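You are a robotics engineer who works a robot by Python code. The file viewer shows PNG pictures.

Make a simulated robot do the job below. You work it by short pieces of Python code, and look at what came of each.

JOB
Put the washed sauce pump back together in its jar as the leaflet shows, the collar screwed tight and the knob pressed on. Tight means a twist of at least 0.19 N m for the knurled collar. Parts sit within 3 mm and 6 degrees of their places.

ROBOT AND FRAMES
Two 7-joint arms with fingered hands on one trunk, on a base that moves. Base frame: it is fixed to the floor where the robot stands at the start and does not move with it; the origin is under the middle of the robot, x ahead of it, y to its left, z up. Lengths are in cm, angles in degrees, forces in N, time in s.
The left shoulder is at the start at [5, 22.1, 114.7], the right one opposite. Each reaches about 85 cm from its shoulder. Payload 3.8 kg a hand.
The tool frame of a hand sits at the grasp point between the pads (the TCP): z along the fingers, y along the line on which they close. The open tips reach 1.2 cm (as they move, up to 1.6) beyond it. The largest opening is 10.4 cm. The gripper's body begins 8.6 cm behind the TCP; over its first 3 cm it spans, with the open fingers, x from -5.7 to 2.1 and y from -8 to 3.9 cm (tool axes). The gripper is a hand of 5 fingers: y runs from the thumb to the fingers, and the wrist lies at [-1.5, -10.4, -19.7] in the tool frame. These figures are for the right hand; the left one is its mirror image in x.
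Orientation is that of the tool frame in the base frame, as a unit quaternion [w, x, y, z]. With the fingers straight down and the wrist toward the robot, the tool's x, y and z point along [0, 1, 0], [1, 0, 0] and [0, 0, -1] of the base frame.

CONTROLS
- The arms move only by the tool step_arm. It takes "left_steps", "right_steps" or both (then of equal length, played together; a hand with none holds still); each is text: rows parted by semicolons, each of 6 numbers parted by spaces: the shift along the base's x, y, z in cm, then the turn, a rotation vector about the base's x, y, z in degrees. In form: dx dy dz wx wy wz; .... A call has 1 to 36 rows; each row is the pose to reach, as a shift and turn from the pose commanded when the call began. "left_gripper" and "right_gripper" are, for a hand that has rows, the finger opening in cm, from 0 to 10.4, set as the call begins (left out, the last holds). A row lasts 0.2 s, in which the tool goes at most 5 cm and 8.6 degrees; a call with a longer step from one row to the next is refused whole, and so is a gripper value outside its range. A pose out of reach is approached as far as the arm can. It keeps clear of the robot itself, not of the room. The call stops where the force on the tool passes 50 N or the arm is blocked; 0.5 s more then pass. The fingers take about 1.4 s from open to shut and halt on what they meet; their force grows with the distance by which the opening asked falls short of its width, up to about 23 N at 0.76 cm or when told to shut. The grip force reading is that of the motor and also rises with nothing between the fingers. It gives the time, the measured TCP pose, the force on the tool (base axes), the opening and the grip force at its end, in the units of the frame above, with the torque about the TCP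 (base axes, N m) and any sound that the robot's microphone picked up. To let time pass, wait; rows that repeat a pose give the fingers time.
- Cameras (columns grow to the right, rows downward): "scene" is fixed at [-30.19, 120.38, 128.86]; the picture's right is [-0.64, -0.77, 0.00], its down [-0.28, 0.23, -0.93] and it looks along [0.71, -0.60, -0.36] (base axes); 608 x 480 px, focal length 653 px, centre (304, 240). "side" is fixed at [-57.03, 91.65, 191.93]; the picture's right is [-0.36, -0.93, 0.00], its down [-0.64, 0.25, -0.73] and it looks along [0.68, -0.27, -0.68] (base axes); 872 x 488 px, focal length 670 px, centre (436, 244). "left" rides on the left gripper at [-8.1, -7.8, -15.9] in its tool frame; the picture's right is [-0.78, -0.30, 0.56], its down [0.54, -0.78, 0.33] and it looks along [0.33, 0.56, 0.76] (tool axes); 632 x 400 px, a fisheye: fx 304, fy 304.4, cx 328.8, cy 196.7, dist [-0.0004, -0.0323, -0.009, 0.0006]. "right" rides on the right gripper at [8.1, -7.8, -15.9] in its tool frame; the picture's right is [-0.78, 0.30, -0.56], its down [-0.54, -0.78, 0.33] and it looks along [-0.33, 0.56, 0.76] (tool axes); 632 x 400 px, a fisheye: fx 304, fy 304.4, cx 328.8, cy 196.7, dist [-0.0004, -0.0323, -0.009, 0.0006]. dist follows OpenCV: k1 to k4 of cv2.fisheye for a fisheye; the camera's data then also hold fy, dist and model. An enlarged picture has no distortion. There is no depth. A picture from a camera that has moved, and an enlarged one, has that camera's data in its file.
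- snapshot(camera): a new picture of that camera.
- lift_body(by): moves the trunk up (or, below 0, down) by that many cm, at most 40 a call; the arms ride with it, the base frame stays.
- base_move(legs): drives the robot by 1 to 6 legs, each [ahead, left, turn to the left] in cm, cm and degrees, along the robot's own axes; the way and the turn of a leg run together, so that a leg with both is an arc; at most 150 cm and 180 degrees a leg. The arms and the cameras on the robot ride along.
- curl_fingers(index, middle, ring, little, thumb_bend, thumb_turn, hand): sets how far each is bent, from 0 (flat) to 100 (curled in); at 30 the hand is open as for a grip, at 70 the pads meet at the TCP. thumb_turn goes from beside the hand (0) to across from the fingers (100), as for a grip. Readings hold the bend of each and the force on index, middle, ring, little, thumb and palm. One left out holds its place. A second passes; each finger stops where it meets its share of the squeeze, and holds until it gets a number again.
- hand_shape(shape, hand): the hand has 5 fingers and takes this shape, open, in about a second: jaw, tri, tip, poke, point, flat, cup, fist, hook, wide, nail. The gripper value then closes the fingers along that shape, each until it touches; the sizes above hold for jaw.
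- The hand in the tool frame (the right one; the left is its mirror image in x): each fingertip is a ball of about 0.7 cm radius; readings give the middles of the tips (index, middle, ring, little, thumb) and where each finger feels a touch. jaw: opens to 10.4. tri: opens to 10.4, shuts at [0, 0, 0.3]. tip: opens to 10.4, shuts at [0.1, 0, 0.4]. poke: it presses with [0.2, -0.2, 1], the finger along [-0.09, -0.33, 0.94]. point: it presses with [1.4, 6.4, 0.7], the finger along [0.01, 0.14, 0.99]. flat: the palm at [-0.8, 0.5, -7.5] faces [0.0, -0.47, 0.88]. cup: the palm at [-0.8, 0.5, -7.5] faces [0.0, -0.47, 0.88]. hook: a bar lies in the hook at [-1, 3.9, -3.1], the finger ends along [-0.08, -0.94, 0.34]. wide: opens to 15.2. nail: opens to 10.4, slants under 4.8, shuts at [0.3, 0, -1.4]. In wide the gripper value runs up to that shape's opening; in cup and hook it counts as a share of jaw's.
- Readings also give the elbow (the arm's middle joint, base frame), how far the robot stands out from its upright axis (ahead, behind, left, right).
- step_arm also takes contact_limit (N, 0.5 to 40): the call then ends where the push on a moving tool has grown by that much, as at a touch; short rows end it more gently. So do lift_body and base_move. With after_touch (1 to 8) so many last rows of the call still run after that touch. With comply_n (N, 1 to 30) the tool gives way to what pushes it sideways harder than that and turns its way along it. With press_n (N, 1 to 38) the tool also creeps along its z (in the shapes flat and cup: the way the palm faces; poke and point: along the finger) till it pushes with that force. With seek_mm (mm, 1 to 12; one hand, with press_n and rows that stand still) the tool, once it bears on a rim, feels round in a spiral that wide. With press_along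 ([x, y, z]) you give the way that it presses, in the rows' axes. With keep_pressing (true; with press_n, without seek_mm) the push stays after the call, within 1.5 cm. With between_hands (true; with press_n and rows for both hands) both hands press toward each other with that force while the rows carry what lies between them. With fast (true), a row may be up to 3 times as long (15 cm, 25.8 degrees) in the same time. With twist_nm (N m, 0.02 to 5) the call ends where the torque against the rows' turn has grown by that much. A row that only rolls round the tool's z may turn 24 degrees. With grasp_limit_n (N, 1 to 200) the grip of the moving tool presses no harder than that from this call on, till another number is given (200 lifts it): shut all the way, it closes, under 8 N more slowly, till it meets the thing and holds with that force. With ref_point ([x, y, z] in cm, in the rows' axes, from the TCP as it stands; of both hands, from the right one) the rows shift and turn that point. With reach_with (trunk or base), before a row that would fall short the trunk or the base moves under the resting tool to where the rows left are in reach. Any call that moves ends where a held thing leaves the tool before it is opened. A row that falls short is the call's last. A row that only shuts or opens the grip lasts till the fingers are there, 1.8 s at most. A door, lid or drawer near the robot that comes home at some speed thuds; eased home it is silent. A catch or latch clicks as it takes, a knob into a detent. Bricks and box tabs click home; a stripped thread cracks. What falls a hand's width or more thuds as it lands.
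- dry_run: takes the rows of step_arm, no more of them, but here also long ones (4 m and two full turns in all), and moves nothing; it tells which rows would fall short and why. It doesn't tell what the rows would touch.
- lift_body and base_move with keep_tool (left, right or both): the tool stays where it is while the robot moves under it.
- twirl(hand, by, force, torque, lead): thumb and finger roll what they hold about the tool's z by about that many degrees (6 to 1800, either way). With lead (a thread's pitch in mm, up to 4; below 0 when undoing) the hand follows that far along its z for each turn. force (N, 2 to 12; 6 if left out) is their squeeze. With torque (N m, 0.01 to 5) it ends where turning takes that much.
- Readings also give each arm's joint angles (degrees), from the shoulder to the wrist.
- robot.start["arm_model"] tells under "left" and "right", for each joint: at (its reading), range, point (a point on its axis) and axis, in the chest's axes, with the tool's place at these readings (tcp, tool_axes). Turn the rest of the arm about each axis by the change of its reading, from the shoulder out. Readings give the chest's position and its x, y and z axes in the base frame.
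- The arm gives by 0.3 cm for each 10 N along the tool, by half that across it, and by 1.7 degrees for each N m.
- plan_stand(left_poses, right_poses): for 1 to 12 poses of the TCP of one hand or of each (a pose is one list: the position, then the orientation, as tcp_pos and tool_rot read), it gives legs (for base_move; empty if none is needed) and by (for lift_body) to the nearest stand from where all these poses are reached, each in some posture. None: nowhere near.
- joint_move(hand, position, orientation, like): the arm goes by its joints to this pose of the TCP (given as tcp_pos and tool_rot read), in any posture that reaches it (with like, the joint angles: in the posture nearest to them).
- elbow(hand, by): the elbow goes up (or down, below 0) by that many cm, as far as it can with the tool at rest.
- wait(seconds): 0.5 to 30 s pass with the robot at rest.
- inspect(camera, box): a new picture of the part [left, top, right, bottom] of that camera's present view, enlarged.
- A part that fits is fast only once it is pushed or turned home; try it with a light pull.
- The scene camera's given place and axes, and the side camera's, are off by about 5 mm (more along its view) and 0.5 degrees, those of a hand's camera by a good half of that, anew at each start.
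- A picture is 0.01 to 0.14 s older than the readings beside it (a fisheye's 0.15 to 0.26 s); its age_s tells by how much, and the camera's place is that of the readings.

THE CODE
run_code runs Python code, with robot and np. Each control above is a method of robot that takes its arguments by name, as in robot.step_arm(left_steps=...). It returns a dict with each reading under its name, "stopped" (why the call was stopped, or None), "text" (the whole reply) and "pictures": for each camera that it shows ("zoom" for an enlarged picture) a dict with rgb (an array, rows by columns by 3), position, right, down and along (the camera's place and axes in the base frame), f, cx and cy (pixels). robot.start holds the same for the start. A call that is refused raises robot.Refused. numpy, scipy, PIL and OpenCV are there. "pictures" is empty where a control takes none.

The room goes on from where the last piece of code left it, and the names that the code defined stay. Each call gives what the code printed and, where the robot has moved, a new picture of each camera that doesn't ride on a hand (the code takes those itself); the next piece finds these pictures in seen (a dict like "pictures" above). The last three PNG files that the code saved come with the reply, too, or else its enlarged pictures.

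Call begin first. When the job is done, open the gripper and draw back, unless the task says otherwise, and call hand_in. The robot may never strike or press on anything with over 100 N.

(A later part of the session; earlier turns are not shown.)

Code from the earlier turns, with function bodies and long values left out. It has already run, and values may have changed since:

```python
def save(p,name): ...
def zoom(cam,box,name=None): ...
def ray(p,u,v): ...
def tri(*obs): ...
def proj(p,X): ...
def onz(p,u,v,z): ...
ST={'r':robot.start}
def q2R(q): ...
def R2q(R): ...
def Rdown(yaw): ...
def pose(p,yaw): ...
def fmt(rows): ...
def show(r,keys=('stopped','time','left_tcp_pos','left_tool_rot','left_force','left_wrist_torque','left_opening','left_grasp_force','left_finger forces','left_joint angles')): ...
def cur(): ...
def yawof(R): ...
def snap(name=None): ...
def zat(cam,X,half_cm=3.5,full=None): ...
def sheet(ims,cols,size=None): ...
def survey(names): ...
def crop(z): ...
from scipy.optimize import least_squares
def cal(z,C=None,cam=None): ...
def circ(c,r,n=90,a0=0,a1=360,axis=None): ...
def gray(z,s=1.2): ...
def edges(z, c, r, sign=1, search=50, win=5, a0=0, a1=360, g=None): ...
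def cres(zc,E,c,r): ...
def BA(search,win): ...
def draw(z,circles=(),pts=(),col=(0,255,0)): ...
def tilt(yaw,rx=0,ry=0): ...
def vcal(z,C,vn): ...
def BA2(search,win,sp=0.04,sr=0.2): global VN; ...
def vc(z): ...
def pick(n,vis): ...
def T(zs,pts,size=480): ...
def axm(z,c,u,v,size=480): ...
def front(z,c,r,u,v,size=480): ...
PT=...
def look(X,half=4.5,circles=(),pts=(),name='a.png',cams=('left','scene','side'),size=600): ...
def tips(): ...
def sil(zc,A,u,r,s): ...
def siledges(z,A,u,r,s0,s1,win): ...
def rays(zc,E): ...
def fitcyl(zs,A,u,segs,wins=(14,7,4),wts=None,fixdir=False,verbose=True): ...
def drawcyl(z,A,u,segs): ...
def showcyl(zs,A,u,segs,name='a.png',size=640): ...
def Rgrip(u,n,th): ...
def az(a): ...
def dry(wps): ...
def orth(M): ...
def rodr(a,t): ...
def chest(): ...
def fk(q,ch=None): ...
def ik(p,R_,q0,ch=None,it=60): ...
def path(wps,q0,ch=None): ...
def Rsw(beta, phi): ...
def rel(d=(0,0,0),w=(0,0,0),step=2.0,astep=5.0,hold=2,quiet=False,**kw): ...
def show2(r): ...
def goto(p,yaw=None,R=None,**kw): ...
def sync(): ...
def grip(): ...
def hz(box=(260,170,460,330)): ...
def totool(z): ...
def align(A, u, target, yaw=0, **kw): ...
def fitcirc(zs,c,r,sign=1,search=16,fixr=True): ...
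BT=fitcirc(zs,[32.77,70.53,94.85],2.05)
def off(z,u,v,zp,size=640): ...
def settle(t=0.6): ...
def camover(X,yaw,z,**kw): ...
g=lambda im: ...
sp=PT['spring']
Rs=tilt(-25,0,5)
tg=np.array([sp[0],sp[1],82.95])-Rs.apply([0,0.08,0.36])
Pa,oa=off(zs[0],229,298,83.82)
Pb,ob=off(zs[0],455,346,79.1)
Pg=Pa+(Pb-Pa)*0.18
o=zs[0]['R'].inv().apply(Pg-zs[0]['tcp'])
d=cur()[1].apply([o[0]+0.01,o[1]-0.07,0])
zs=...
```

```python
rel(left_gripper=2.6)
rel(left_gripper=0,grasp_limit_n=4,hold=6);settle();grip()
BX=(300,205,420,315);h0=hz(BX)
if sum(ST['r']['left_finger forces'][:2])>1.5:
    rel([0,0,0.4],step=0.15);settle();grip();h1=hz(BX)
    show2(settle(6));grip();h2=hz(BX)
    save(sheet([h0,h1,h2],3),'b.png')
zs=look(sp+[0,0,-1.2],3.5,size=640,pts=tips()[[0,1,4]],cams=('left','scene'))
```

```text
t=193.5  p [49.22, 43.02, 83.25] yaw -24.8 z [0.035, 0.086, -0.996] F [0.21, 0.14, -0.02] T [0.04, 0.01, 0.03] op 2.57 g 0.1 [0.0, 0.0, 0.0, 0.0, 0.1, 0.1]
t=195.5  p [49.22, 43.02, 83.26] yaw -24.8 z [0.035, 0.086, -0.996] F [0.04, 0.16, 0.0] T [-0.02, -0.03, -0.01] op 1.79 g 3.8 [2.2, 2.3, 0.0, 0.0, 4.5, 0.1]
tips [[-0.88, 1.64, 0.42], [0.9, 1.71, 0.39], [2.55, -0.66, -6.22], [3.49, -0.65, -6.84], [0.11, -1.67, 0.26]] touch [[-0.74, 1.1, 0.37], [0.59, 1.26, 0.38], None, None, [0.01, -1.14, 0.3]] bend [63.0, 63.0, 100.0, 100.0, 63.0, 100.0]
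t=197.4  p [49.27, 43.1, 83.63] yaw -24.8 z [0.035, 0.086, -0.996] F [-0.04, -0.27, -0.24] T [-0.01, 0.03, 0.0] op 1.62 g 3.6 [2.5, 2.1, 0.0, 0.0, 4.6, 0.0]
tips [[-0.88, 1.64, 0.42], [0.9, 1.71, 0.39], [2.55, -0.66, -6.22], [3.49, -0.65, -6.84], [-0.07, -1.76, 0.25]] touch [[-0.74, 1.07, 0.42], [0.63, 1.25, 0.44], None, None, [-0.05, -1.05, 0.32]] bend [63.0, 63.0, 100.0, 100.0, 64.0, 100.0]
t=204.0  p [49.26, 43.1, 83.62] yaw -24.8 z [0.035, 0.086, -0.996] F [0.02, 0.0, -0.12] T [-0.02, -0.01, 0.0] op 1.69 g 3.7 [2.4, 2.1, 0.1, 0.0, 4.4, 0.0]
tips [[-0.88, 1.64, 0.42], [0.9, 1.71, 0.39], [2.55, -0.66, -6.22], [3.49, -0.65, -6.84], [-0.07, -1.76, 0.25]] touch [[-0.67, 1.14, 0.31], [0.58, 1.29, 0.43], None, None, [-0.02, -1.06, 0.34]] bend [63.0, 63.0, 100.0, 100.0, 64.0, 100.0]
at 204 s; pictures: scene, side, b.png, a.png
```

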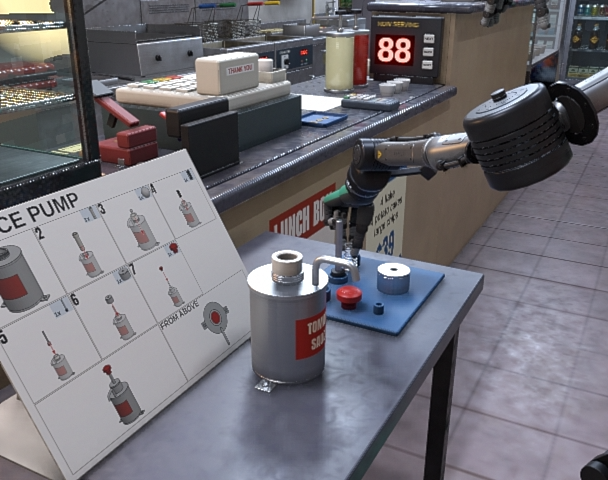

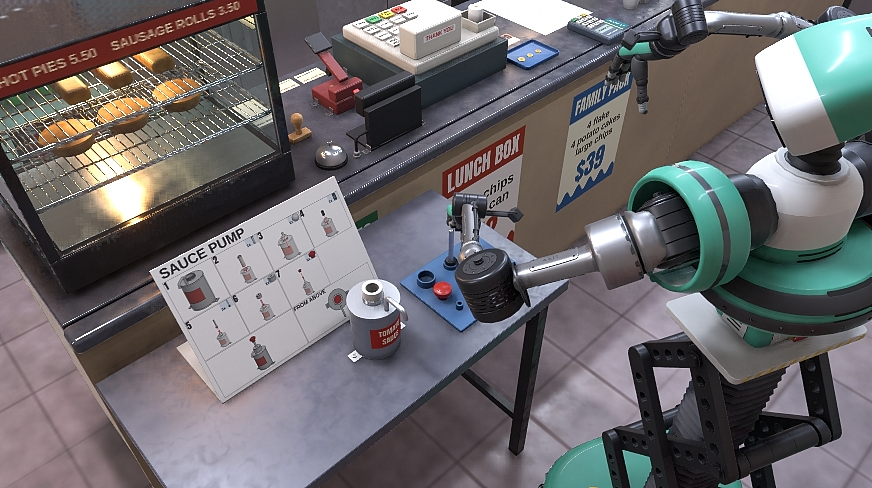

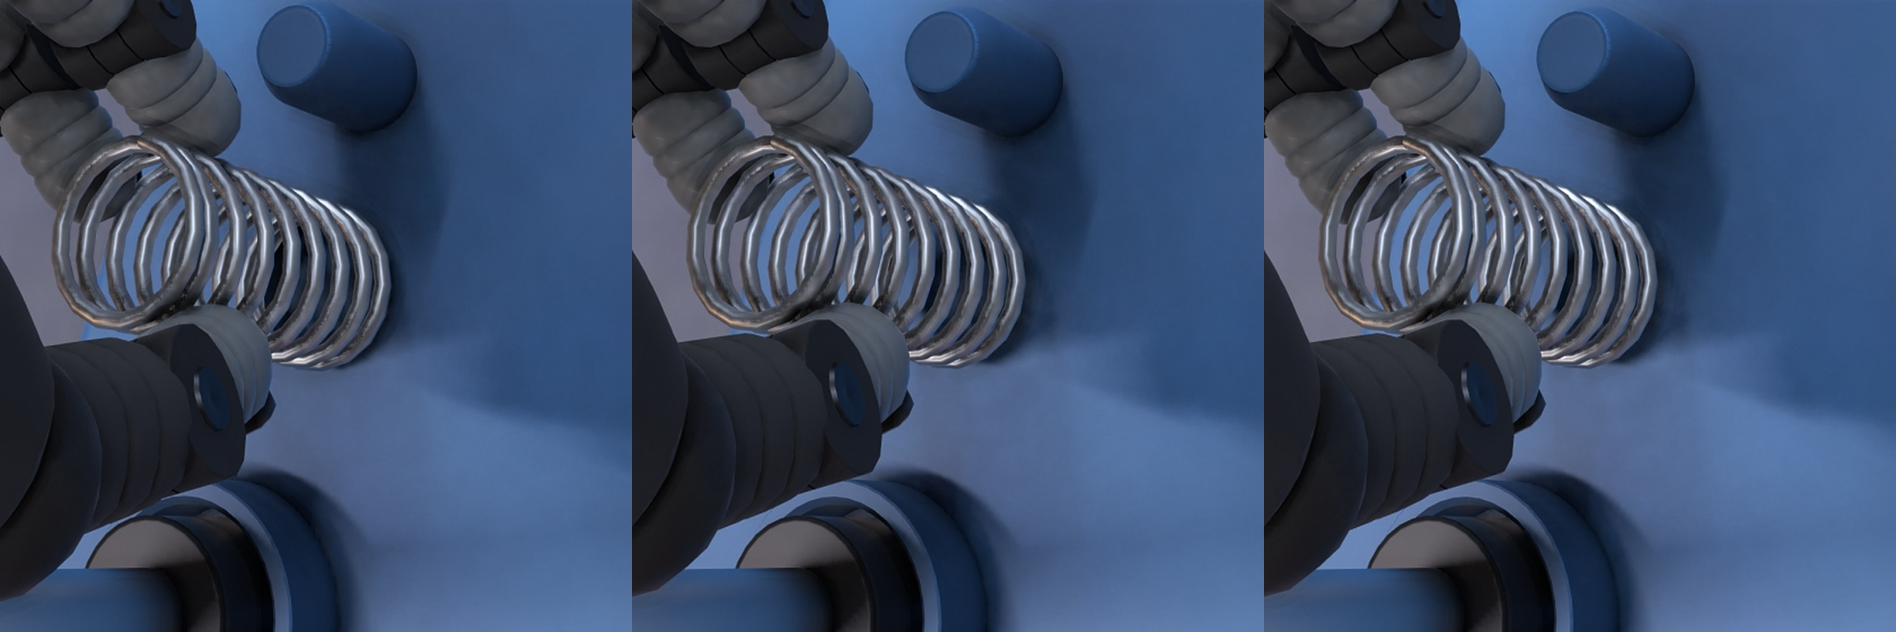

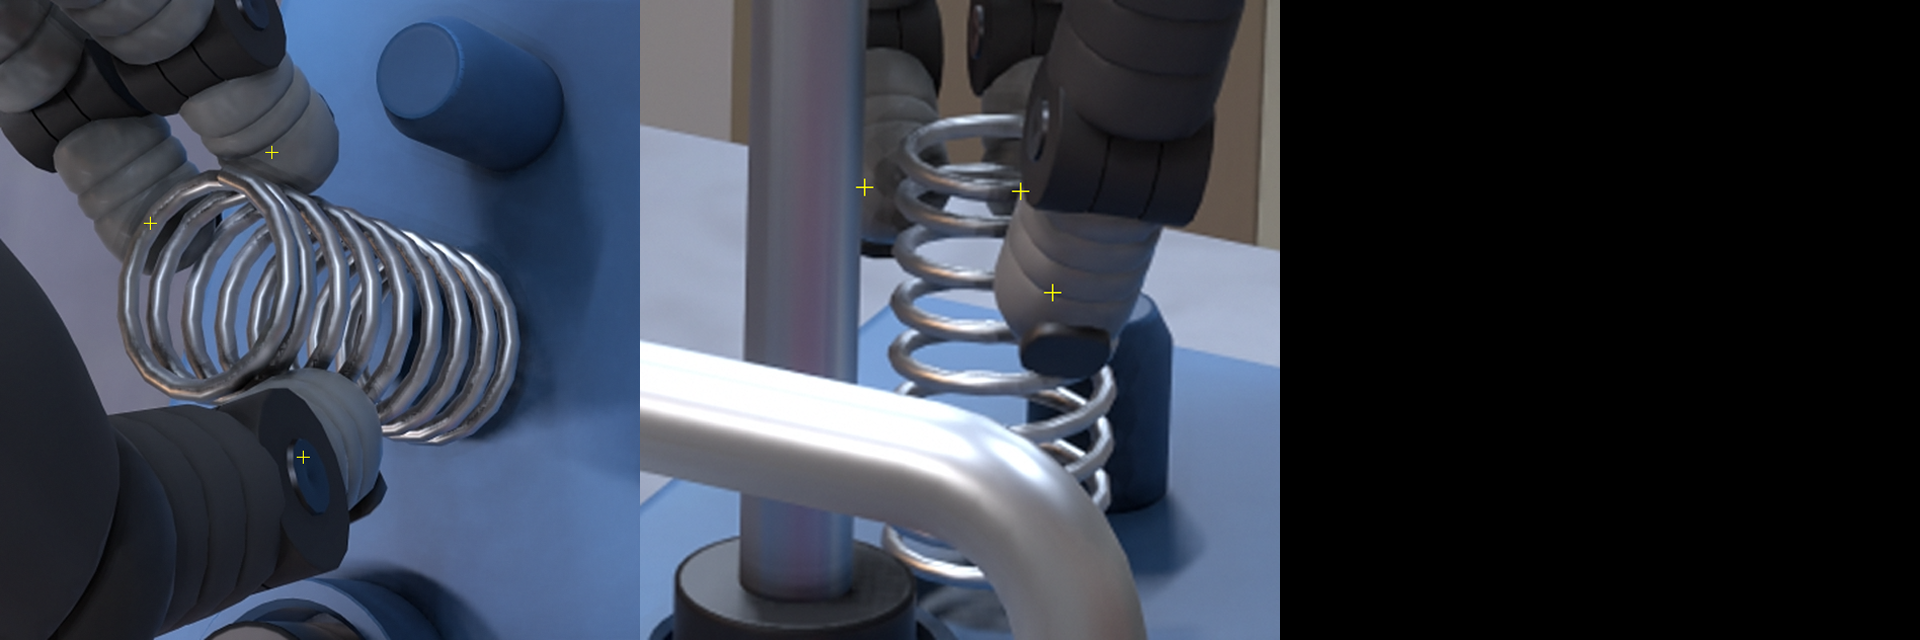

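```python
r=goto([49.4,42.8,92],step=1.0,hold=0)
if not r['stopped']: r=goto([49.4,42.8,100.5],step=1.3,hold=0)
H=[hz(BX)]
if not r['stopped']: r=goto([41,57,101.5],R=tilt(17,0,5),step=1.3,astep=3,hold=0)
H.append(hz(BX))
if not r['stopped']: r=goto([BT[0],BT[1],100.6],R=tilt(58,0,5),step=1.3,astep=3)
settle();grip();H.append(hz(BX));save(sheet(H,3),'b.png')
zs=look(BT+[0,0,3],4.5,size=640,circles=[[*BT,1.48]])
```

```text
t=206.7  p [49.38, 42.8, 92.15] yaw -24.8 z [0.035, 0.086, -0.996] F [-0.1, 0.0, -0.4] T [0.03, -0.03, -0.01] op 1.62 g 3.9 [2.6, 2.0, 0.0, 0.0, 4.4, 0.0]
t=209.0  p [49.28, 42.8, 100.57] yaw -24.8 z [0.035, 0.086, -0.996] F [-0.6, -0.2, 0.5] T [-0.01, -0.01, 0.0] op 1.62 g 3.7 [2.7, 2.0, 0.0, 0.0, 4.4, 0.1]
t=212.8  p [41.01, 57.04, 101.48] yaw 16.8 z [-0.027, 0.077, -0.997] F [-0.4, 0.2, 0.7] T [-0.03, -0.03, 0.01] op 1.69 g 4.1 [3.1, 1.9, 0.0, 0.1, 4.6, 0.1]
t=216.6  p [32.82, 70.51, 100.59] yaw 58.2 z [-0.072, 0.047, -0.996] F [0.04, -0.32, -0.29] T [0.03, 0.0, 0.03] op 1.79 g 3.9 [2.8, 2.0, 0.0, 0.0, 4.4, 0.0]
tips [[-0.88, 1.64, 0.42], [0.88, 1.69, 0.4], [2.55, -0.66, -6.22], [3.49, -0.65, -6.84], [0.04, -1.73, 0.31]] touch [[-0.56, 1.11, 0.4], [0.56, 1.27, 0.39], None, None, [0.01, -1.15, 0.27]] bend [63.0, 63.0, 100.0, 100.0, 63.0, 100.0]
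at 217 s; pictures: scene, side, b.png, a.png
```

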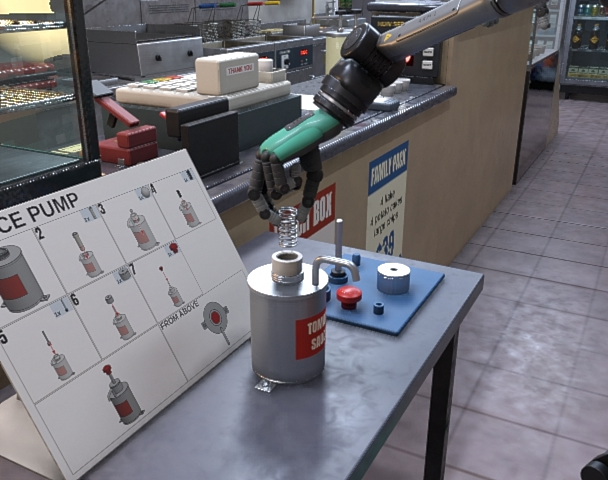

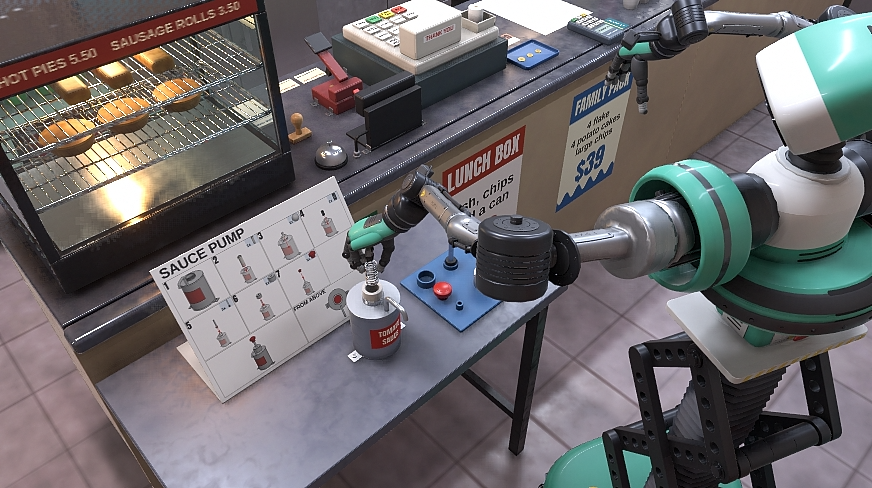

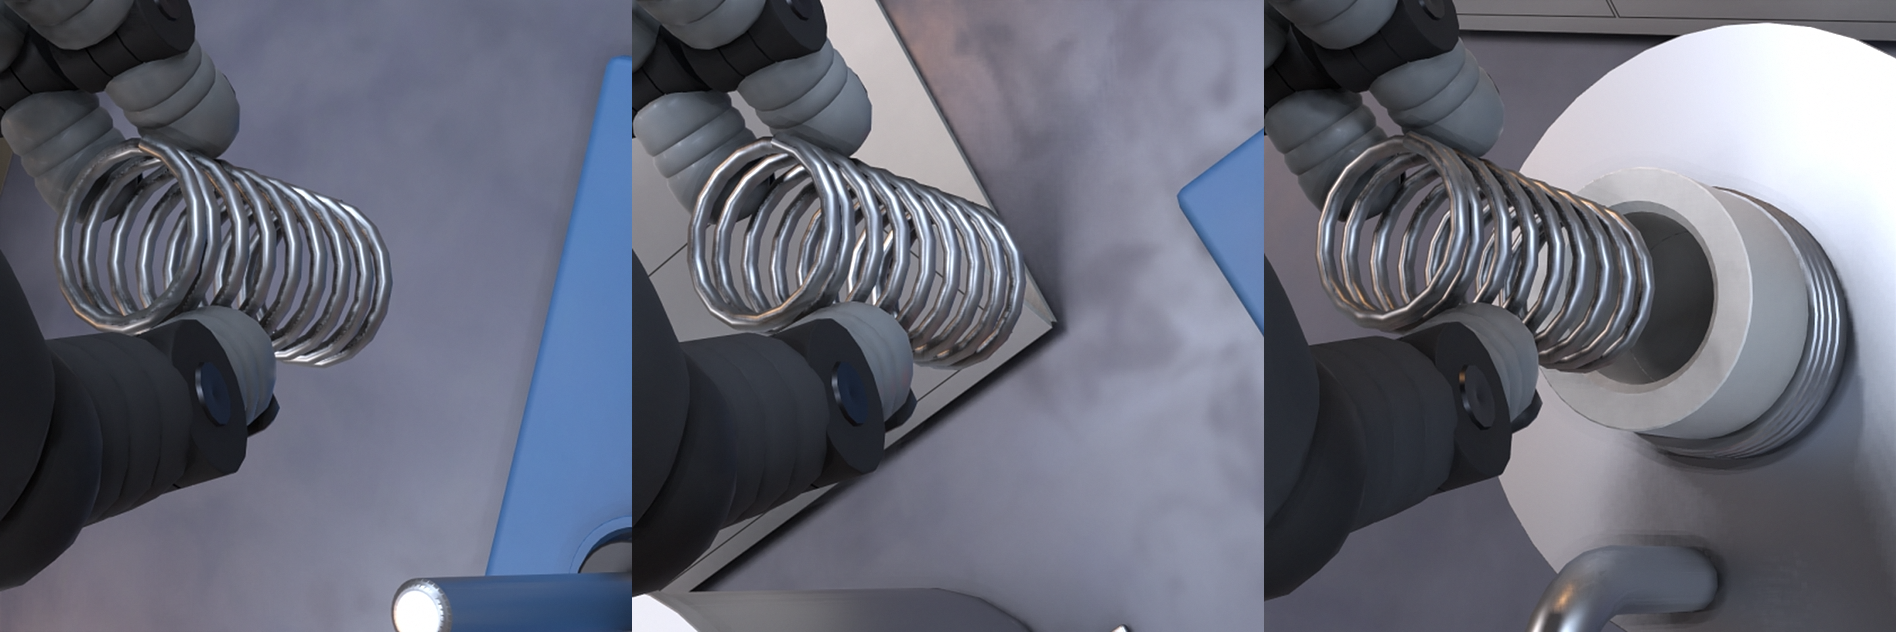

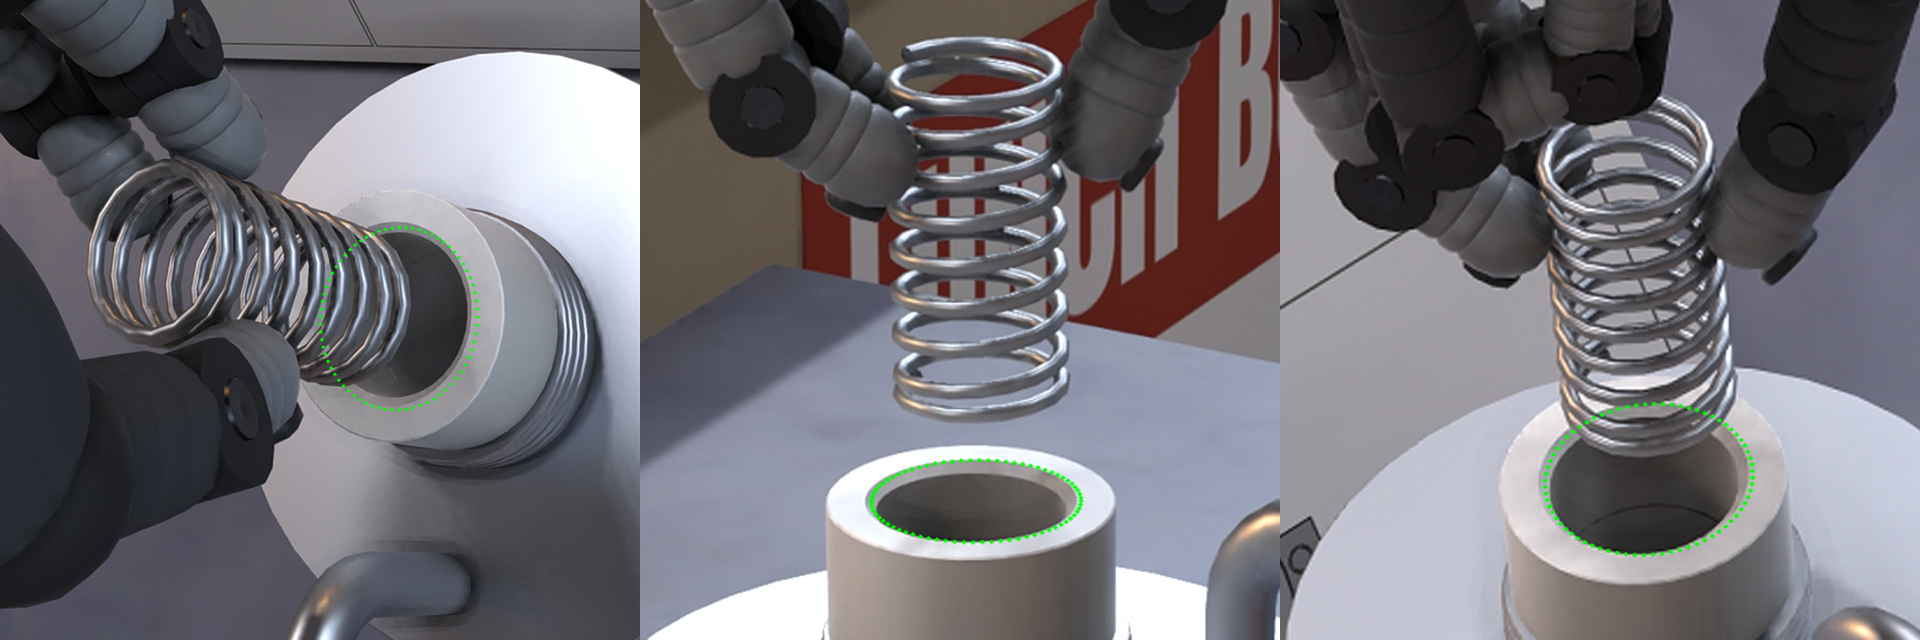

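```python
def T2(zs,pts,size=640):
    return tri(*[(cal(z),(p[0]%size+.5)*z['rgb'].shape[0]/size-.5,(p[1]%size+.5)*z['rgb'].shape[0]/size-.5) for z,p in zip(zs,pts) if p])
BT=fitcirc(zs[1:],BT,2.05);b1=fitcirc(zs[:1],BT,2.05)
# envelope of the coil: outermost wire points, left and right
def axis_from_env(zs,env,A0,r0):
    D=[]
    for z,E in zip(zs,env):
        if E: D.append(rays(cal(z),(np.array(E,float)%640+.5)*z['rgb'].shape[0]/640-.5))
    def f(x):
        a=np.array([x[0],x[1],A0[2]]);uu=np.array([x[2],x[3],-1]);uu=uu/np.linalg.norm(uu);out=[]
        for o,d in D:
            n=np.cross(d,uu);n/=np.linalg.norm(n,axis=1)[:,None];out.append(np.abs(n@(a-o))-x[4])
        return np.concatenate(out)
    s=least_squares(f,[A0[0],A0[1],0,0,r0]);print(s.x.round(3),s.fun.round(2));x=s.x;uu=np.array([x[2],x[3],-1]);return np.array([x[0],x[1],A0[2]]),uu/np.linalg.norm(uu)
env=[[(190,160),(250,182),(300,203),(372,233),(310,381)],[(887,80),(889,212),(891,296),(894,380),(1064,72),(1066,185),(1068,270),(1070,380)],[(1537,170),(1549,285),(1557,372),(1561,410),(1716,160),(1728,300),(1735,365),(1738,398)]]
A,u=axis_from_env(zs,env,[32.8,70.5,96.4],1.23)
A2,u2=axis_from_env(zs,[None]+env[1:],[32.8,70.5,96.4],1.23)
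print(T2(zs,[(162,252),(976,70),(1627,158)]),T2(zs,[(346,307),(982,385),(1648,395)]))
```

```text
circle [32.871 70.543 94.898  2.05 ] [(90, 0.011), (76, 0.006)]
circle [32.807 70.714 94.66   2.05 ] [(59, 0.007)]
[ 3.2803e+01  7.0366e+01 -3.0000e-02  6.0000e-03  1.2340e+00] [-0.01  0.01  0.   -0.02 -0.02 -0.02  0.    0.   -0.01 -0.01 -0.01  0.
  0.    0.    0.    0.02  0.02 -0.   -0.    0.02  0.02]
[ 3.2801e+01  7.0366e+01 -2.8000e-02  5.0000e-03  1.2360e+00] [-0.02  0.    0.   -0.01 -0.01 -0.01 -0.    0.   -0.   -0.    0.01  0.01
 -0.   -0.    0.01  0.02]
(array([ 32.92,  70.32, 101.24]), [0.02, 0.03, 0.02]) (array([32.82, 70.35, 96.61]), [0.02, 0.02, 0.02])
at 217 s; pictures: none, as the robot has not moved
```

```python
align(A,u,[BT[0],BT[1],95.3],step=0.4,astep=1.5);settle()
zs=look(BT+[0,0,2.2],4,size=640,circles=[[*BT,1.34],[BT[0],BT[1],95.45,1.23],[BT[0],BT[1],100.1,1.23]])
```

```text
t=218.3  p [32.55, 70.54, 99.43] yaw 58.0 z [-0.044, 0.042, -0.998] F [0.25, -0.19, -0.11] T [-0.04, -0.02, -0.01] op 1.79 g 4.2 [2.9, 1.8, 0.0, 0.1, 4.4, 0.0]
at 219 s; pictures: scene, side, a.png
```

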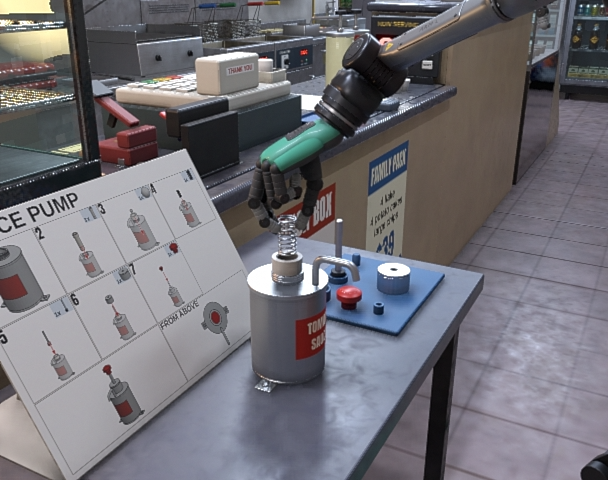

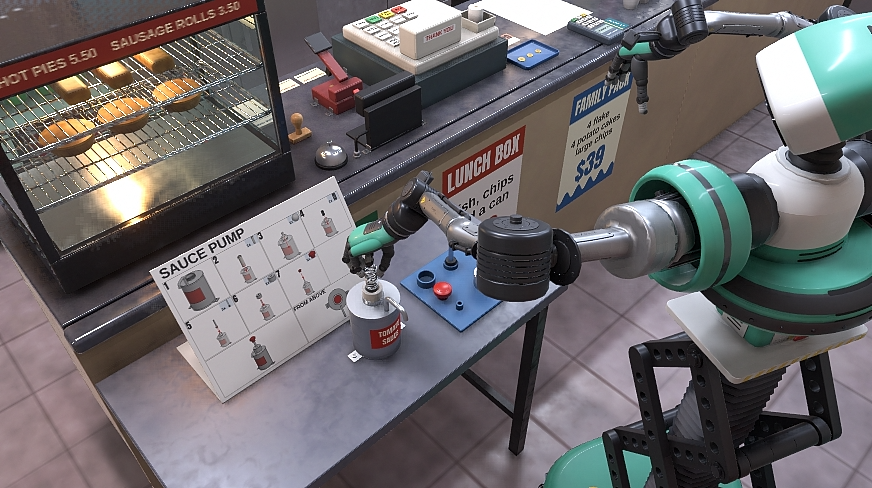

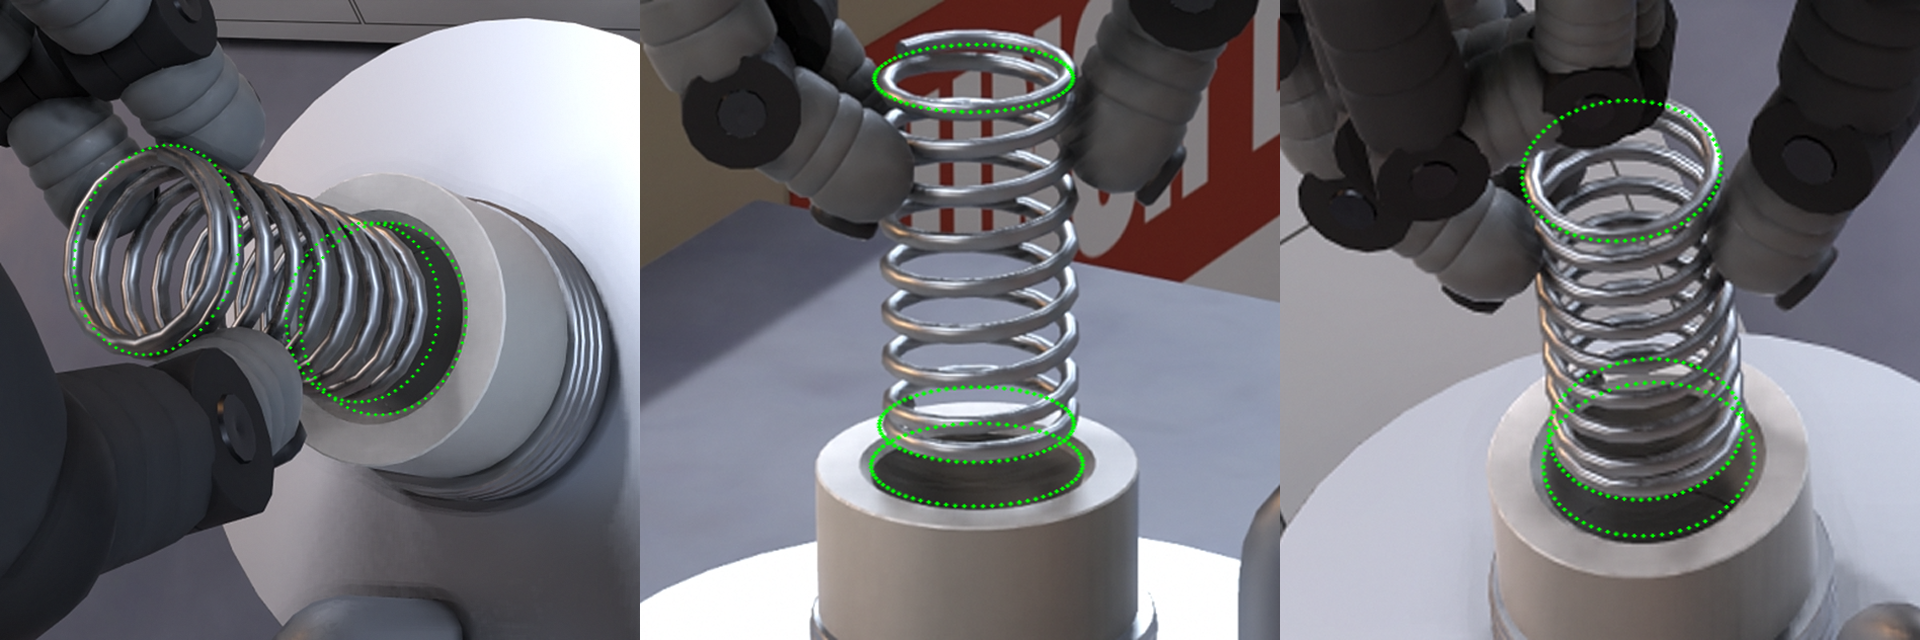

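```python
r=rel([0.02,0.03,-1.2],step=0.2,contact_limit=2)
if not r['stopped']: r=rel([0,0,-1.85],step=0.25,contact_limit=2)
settle();grip()
zs=look(BT+[0,0,1.2],4,size=640)
```

```text
t=220.9  p [32.76, 70.54, 98.31] yaw 58.0 z [-0.048, 0.043, -0.998] F [-0.18, 0.0, 0.15] T [-0.03, 0.0, -0.04] op 1.79 g 3.8 [2.8, 1.9, 0.0, 0.1, 4.4, 0.0]
t=223.1  p [32.77, 70.72, 96.36] yaw 58.0 z [-0.047, 0.045, -0.998] F [-0.03, -0.17, -0.39] T [0.0, -0.02, 0.01] op 1.79 g 4.5 [3.0, 1.9, 0.0, 0.0, 4.4, 0.0]
tips [[-0.88, 1.64, 0.42], [0.88, 1.69, 0.4], [2.55, -0.66, -6.22], [3.49, -0.65, -6.84], [0.04, -1.73, 0.31]] touch [[-0.6, 1.12, 0.4], [0.65, 1.24, 0.37], None, None, [-0.04, -1.06, 0.32]] bend [63.0, 63.0, 100.0, 100.0, 63.0, 100.0]
at 224 s; pictures: scene, side, a.png
```

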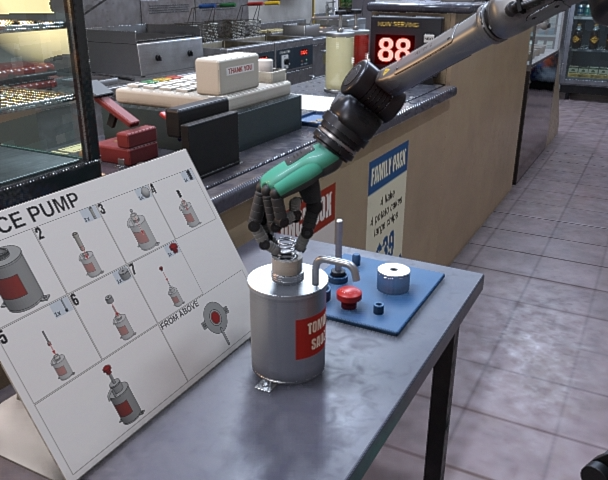

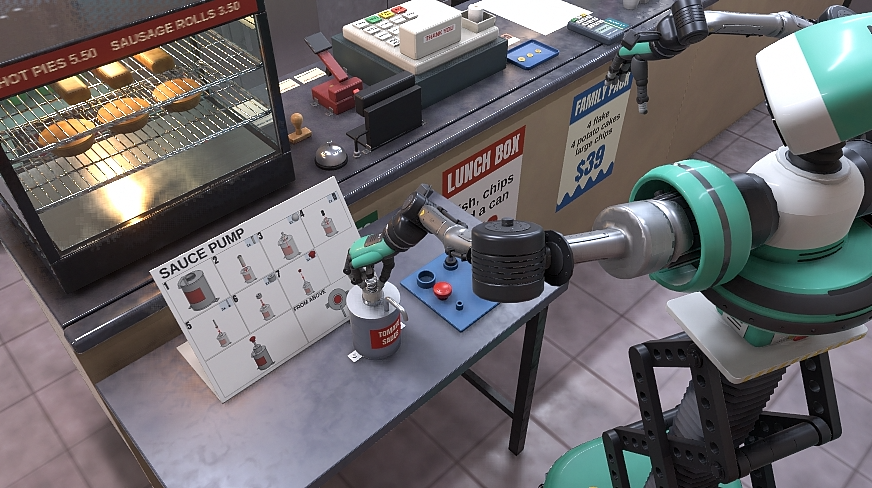

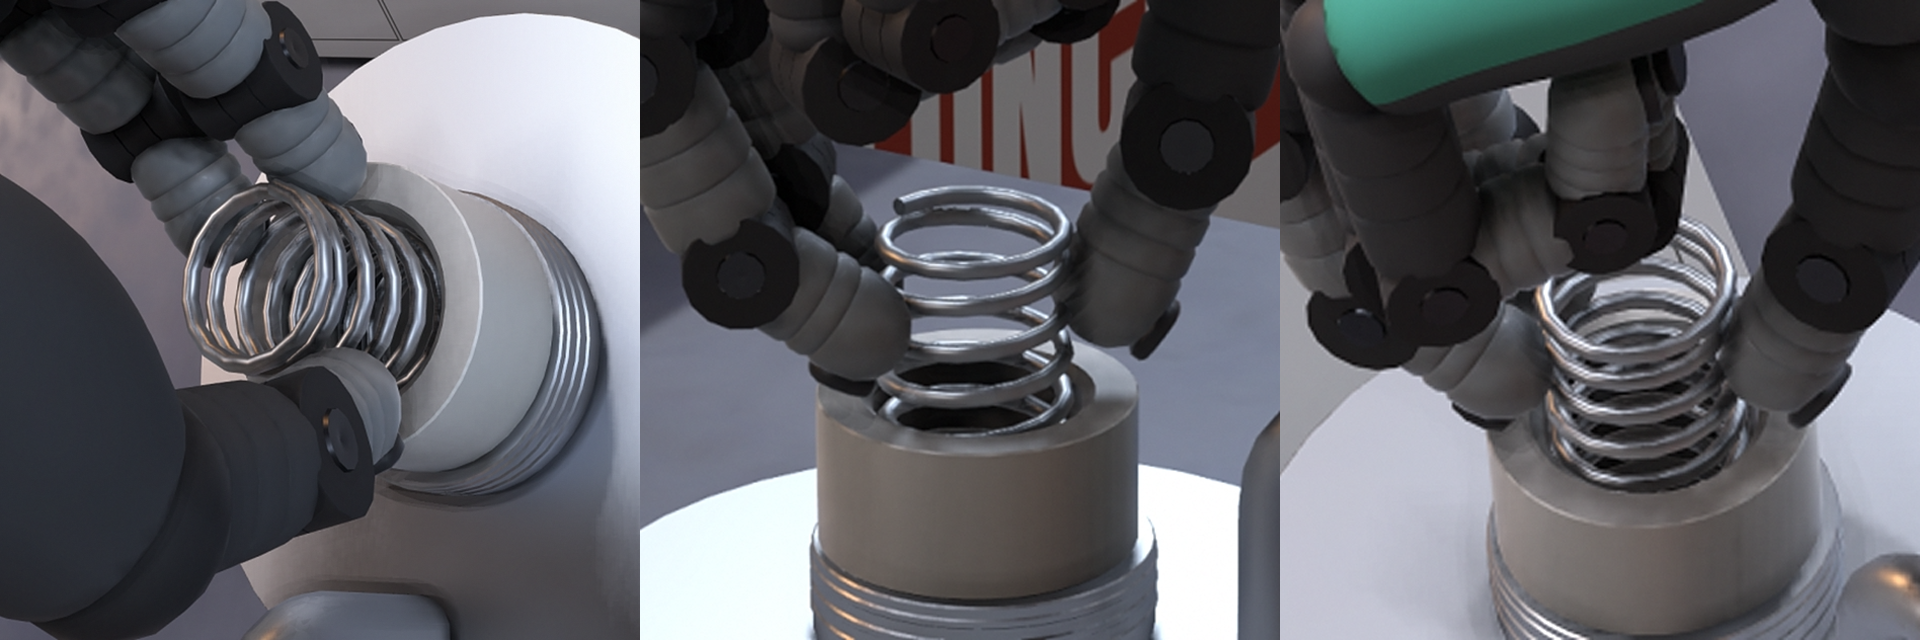

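```python
rel(left_gripper=2.9);show2(settle(1.0))
rel([0,0,5],step=1.5)
R_=tilt(60,0,-20);c=R_.apply([-8.1,-7.8,-15.9])
goto([BT[0]-c[0]-1.2,BT[1]-c[1]-1.2,101],R=R_,left_gripper=4);settle()
z=zat('left',BT-[0,0,3],1.8);save(sheet([z['rgb'],g(z['rgb'])],2),'a.png')
```

```text
t=225.5  p [32.78, 70.72, 96.38] yaw 58.0 z [-0.047, 0.045, -0.998] F [0.01, -0.1, -0.07] T [0.01, 0.03, -0.01] op 2.6 g 0.1 [0.1, 0.1, 0.0, 0.0, 0.0, 0.1]
t=226.5  p [32.78, 70.72, 96.38] yaw 58.0 z [-0.047, 0.045, -0.998] F [-0.17, 0.2, 0.49] T [0.01, -0.01, 0.0] op 2.6 g 0.1 [0.0, 0.0, 0.0, 0.0, 0.1, 0.0]
t=228.4  p [32.59, 70.64, 101.42] yaw 58.0 z [-0.047, 0.045, -0.998] F [-0.27, -0.3, -0.18] T [0.04, -0.03, -0.02] op 2.6 g 0.1 [0.0, 0.1, 0.1, 0.0, 0.0, 0.0]
t=230.5  p [33.78, 77.2, 101.1] yaw 60.2 z [0.301, -0.17, -0.938] F [0.2, -0.11, -0.29] T [-0.01, -0.02, -0.04] op 3.65 g 0.0 [0.0, 0.2, 0.0, 0.0, 0.1, 0.1]
at 231 s; pictures: scene, side, a.png
```

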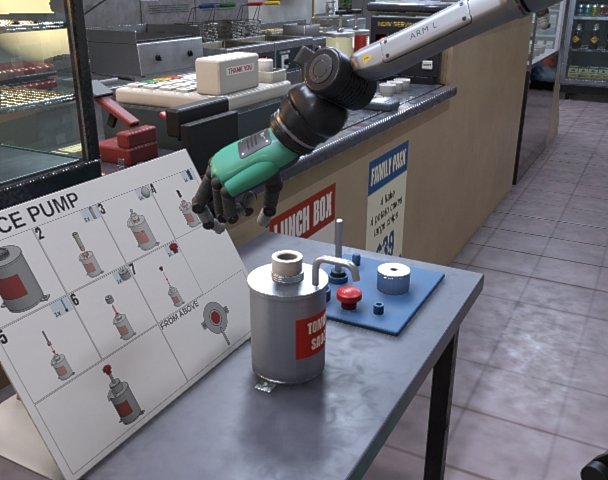

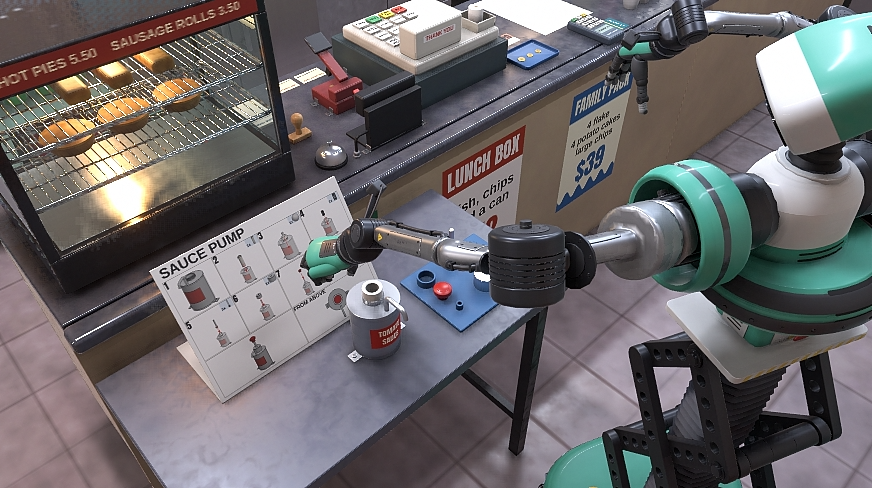

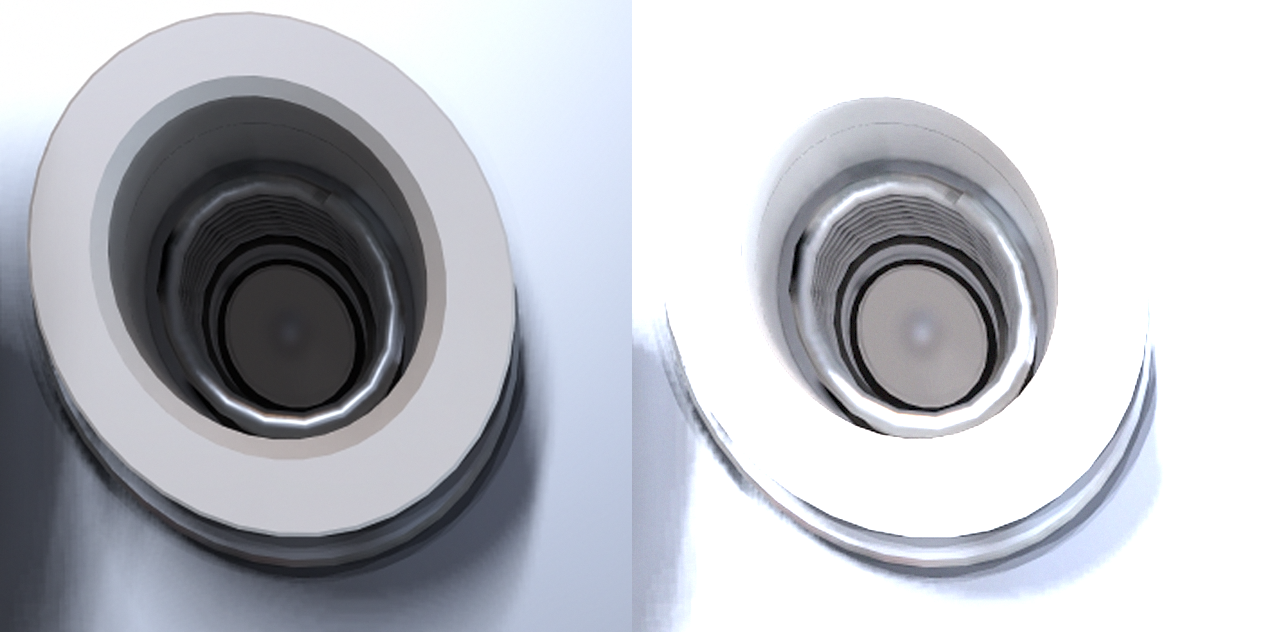

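```python
rd=PT['rod']
goto([38,64,103],50,left_gripper=2.8);goto(rd+[0,0,8],52)
goto(rd+[0,0,2],52,step=1)
tg=np.array([rd[0],rd[1],89.2])-Rdown(52).apply([0,0.15,0.36])
goto(tg,52,step=0.4,contact_limit=2);show2(settle());grip()
zs=look(rd+[0,0,-5],8,size=640)
A,u=fitcyl(zs[:2],rd,[0,0,-1],[(0.6,2.5,8.5)],wins=(8,5,3))
showcyl(zs,A,u,[(0.6,0.2,9.7),(1.22,9.7,11.7)])
print(zs[0]['R'].inv().apply(A+1.35*u-zs[0]['tcp']))
z=zat('left',rd+[0,0,-1.3],3);save(draw(z,pts=list(tips()[[0,1,4]])+[rd]),'b.png')
```

```text
t=233.8  p [38.02, 63.95, 103.05] yaw 50.0 z [0.004, -0.008, -1.0] F [-0.18, -0.07, 0.0] T [0.02, -0.02, 0.0] op 2.93 g 0.0 [0.0, 0.0, 0.0, 0.0, 0.0, 0.0]
t=236.9  p [47.73, 47.49, 98.66] yaw 51.8 z [0.004, 0.001, -1.0] F [0.09, -0.02, 0.29] T [0.0, 0.0, 0.01] op 2.93 g 0.0 [0.0, 0.0, 0.0, 0.0, 0.0, 0.0]
t=239.4  p [47.6, 47.4, 92.5] yaw 52.1 z [0.008, -0.001, -1.0] F [0.14, -0.06, -0.07] T [-0.01, -0.01, 0.02] op 2.93 g 0.1 [0.0, 0.1, 0.1, 0.0, 0.0, 0.1]
t=242.0  p [47.45, 47.39, 89.61] yaw 52.1 z [-0.006, -0.004, -1.0] F [0.21, 0.35, 0.07] T [0.0, 0.02, 0.0] op 2.93 g 0.1 [0.0, 0.0, 0.0, 0.1, 0.0, 0.1]
t=242.6  p [47.47, 47.4, 89.65] yaw 52.1 z [0.0, 0.0, -1.0] F [0.26, 0.09, -0.22] T [0.03, 0.04, 0.0] op 2.93 g 0.1 [0.0, 0.1, 0.1, 0.1, 0.0, 0.1]
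tips [[-0.81, 2.13, 0.37], [0.88, 2.08, 0.38], [2.55, -0.66, -5.57], [3.68, -0.74, -6.17], [-0.02, -2.06, 0.25]] touch None bend [59.0, 60.0, 95.0, 96.0, 59.0, 100.0]
A [47.628 47.467 90.541] u [ 0.0017 -0.0022 -1.    ] [(48, 0.007), (39, 0.009)]
[-0.08702725  0.14869773  0.45909326]
at 243 s; pictures: scene, side, a.png, b.png
```

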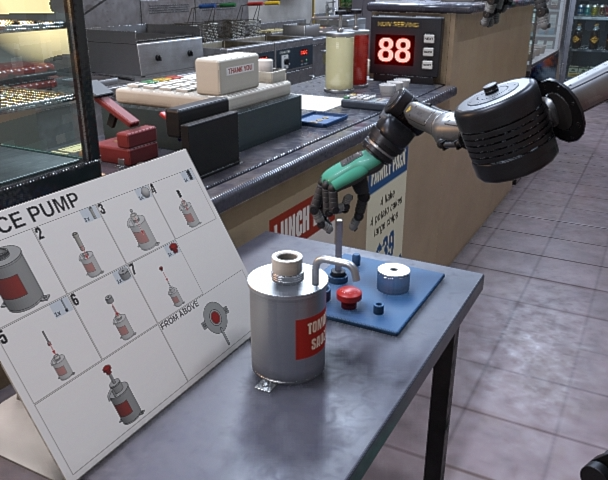

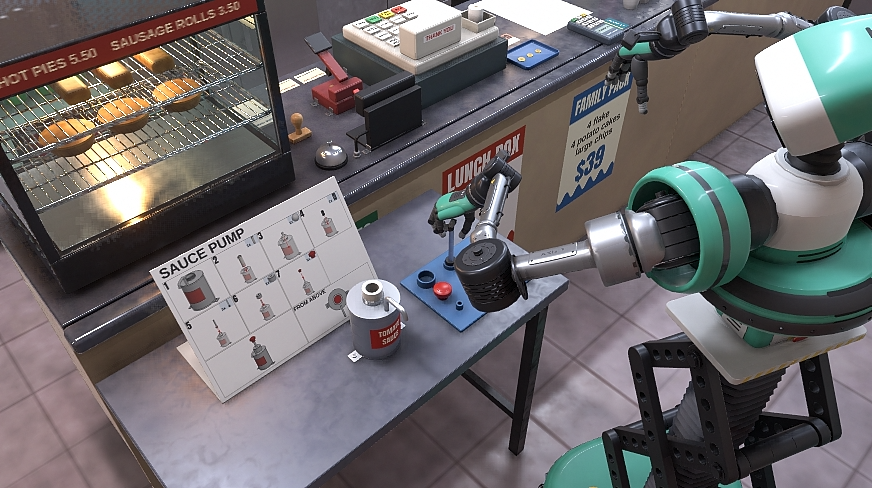

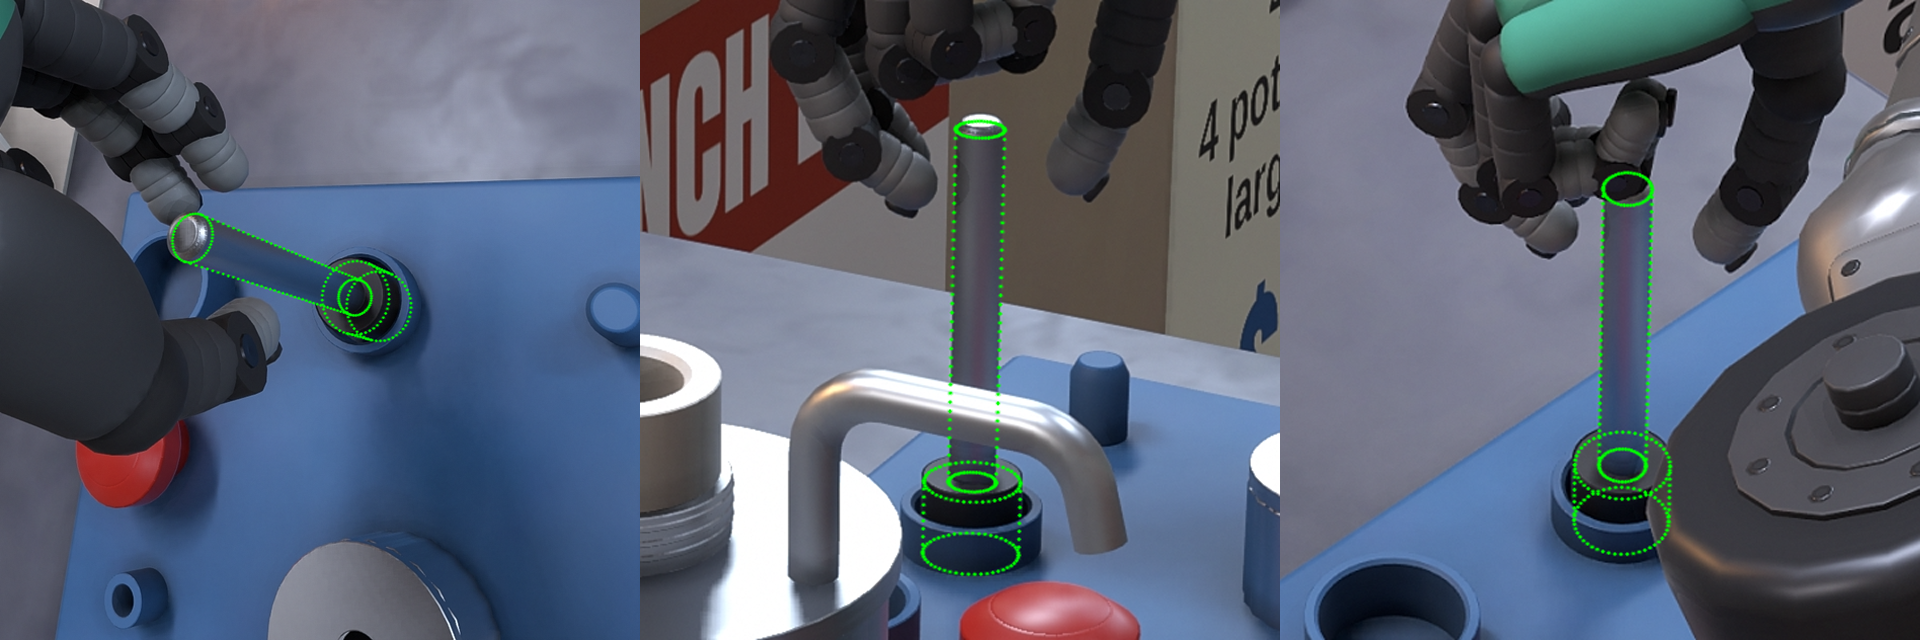

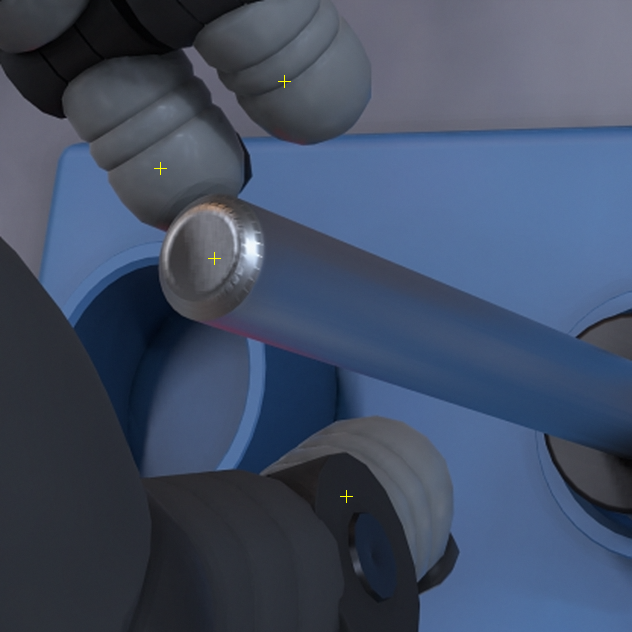

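```python
rel(cur()[1].apply([-0.06,0,0]),left_gripper=1.5)
rel(left_gripper=0,grasp_limit_n=5,hold=6);settle();grip()
h0=hz(BX)
if sum(ST['r']['left_finger forces'][:2])>1.5:
    rel([0,0,0.4],step=0.15);settle();grip();h1=hz(BX)
    show2(settle(8));grip();h2=hz(BX)
    save(sheet([h0,h1,h2],3),'b.png')
zs=look(rd+[0,0,-5],8,size=640)
```

```text
t=244.1  p [47.65, 47.25, 89.48] yaw 52.1 z [0.0, 0.0, -1.0] F [0.01, 0.04, 0.12] T [0.02, 0.0, 0.02] op 1.41 g 0.0 [0.0, 0.0, 0.0, 0.1, 0.0, 0.0]
t=245.9  p [47.65, 47.26, 89.47] yaw 52.1 z [0.0, 0.0, -1.0] F [-0.07, 0.17, 0.16] T [0.03, -0.01, -0.01] op 0.43 g 4.0 [0.7, 2.8, 0.1, 0.0, 2.8, 0.0]
tips [[-0.92, 0.6, 0.25], [0.8, 1.16, 0.4], [2.49, -0.61, -6.21], [3.67, -0.71, -6.61], [-0.11, -1.16, 0.26]] touch [[-0.28, 0.29, 0.28], [0.58, 0.55, 0.41], None, None, [0.13, -0.44, 0.31]] bend [71.0, 67.0, 99.0, 100.0, 68.0, 100.0]
t=247.6  p [47.54, 47.26, 89.94] yaw 52.1 z [0.001, 0.002, -1.0] F [-0.13, 0.31, -0.43] T [-0.01, -0.02, -0.01] op 0.31 g 3.1 [0.4, 2.6, 0.0, 0.1, 2.7, 0.0]
tips [[-0.95, 0.63, 0.41], [0.88, 1.07, 0.36], [2.52, -0.57, -6.14], [3.65, -0.68, -6.67], [-0.14, -1.0, 0.4]] touch [[-0.26, 0.38, 0.44], [0.63, 0.64, 0.44], None, None, [0.13, -0.45, 0.34]] bend [70.0, 67.0, 99.0, 100.0, 68.0, 100.0]
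t=256.2  p [47.54, 47.26, 89.92] yaw 52.1 z [0.0, 0.0, -1.0] F [0.09, 0.02, -0.45] T [0.03, 0.03, 0.01] op 0.32 g 3.6 [0.6, 3.3, 0.1, 0.1, 3.3, 0.0]
tips [[-0.86, 0.59, 0.34], [0.88, 1.07, 0.36], [2.52, -0.57, -6.14], [3.65, -0.68, -6.67], [0.04, -1.03, 0.3]] touch [[-0.3, 0.4, 0.41], [0.65, 0.63, 0.41], None, None, [0.07, -0.4, 0.39]] bend [70.0, 67.0, 99.0, 100.0, 69.0, 100.0]
at 256 s; pictures: scene, side, b.png, a.png
```

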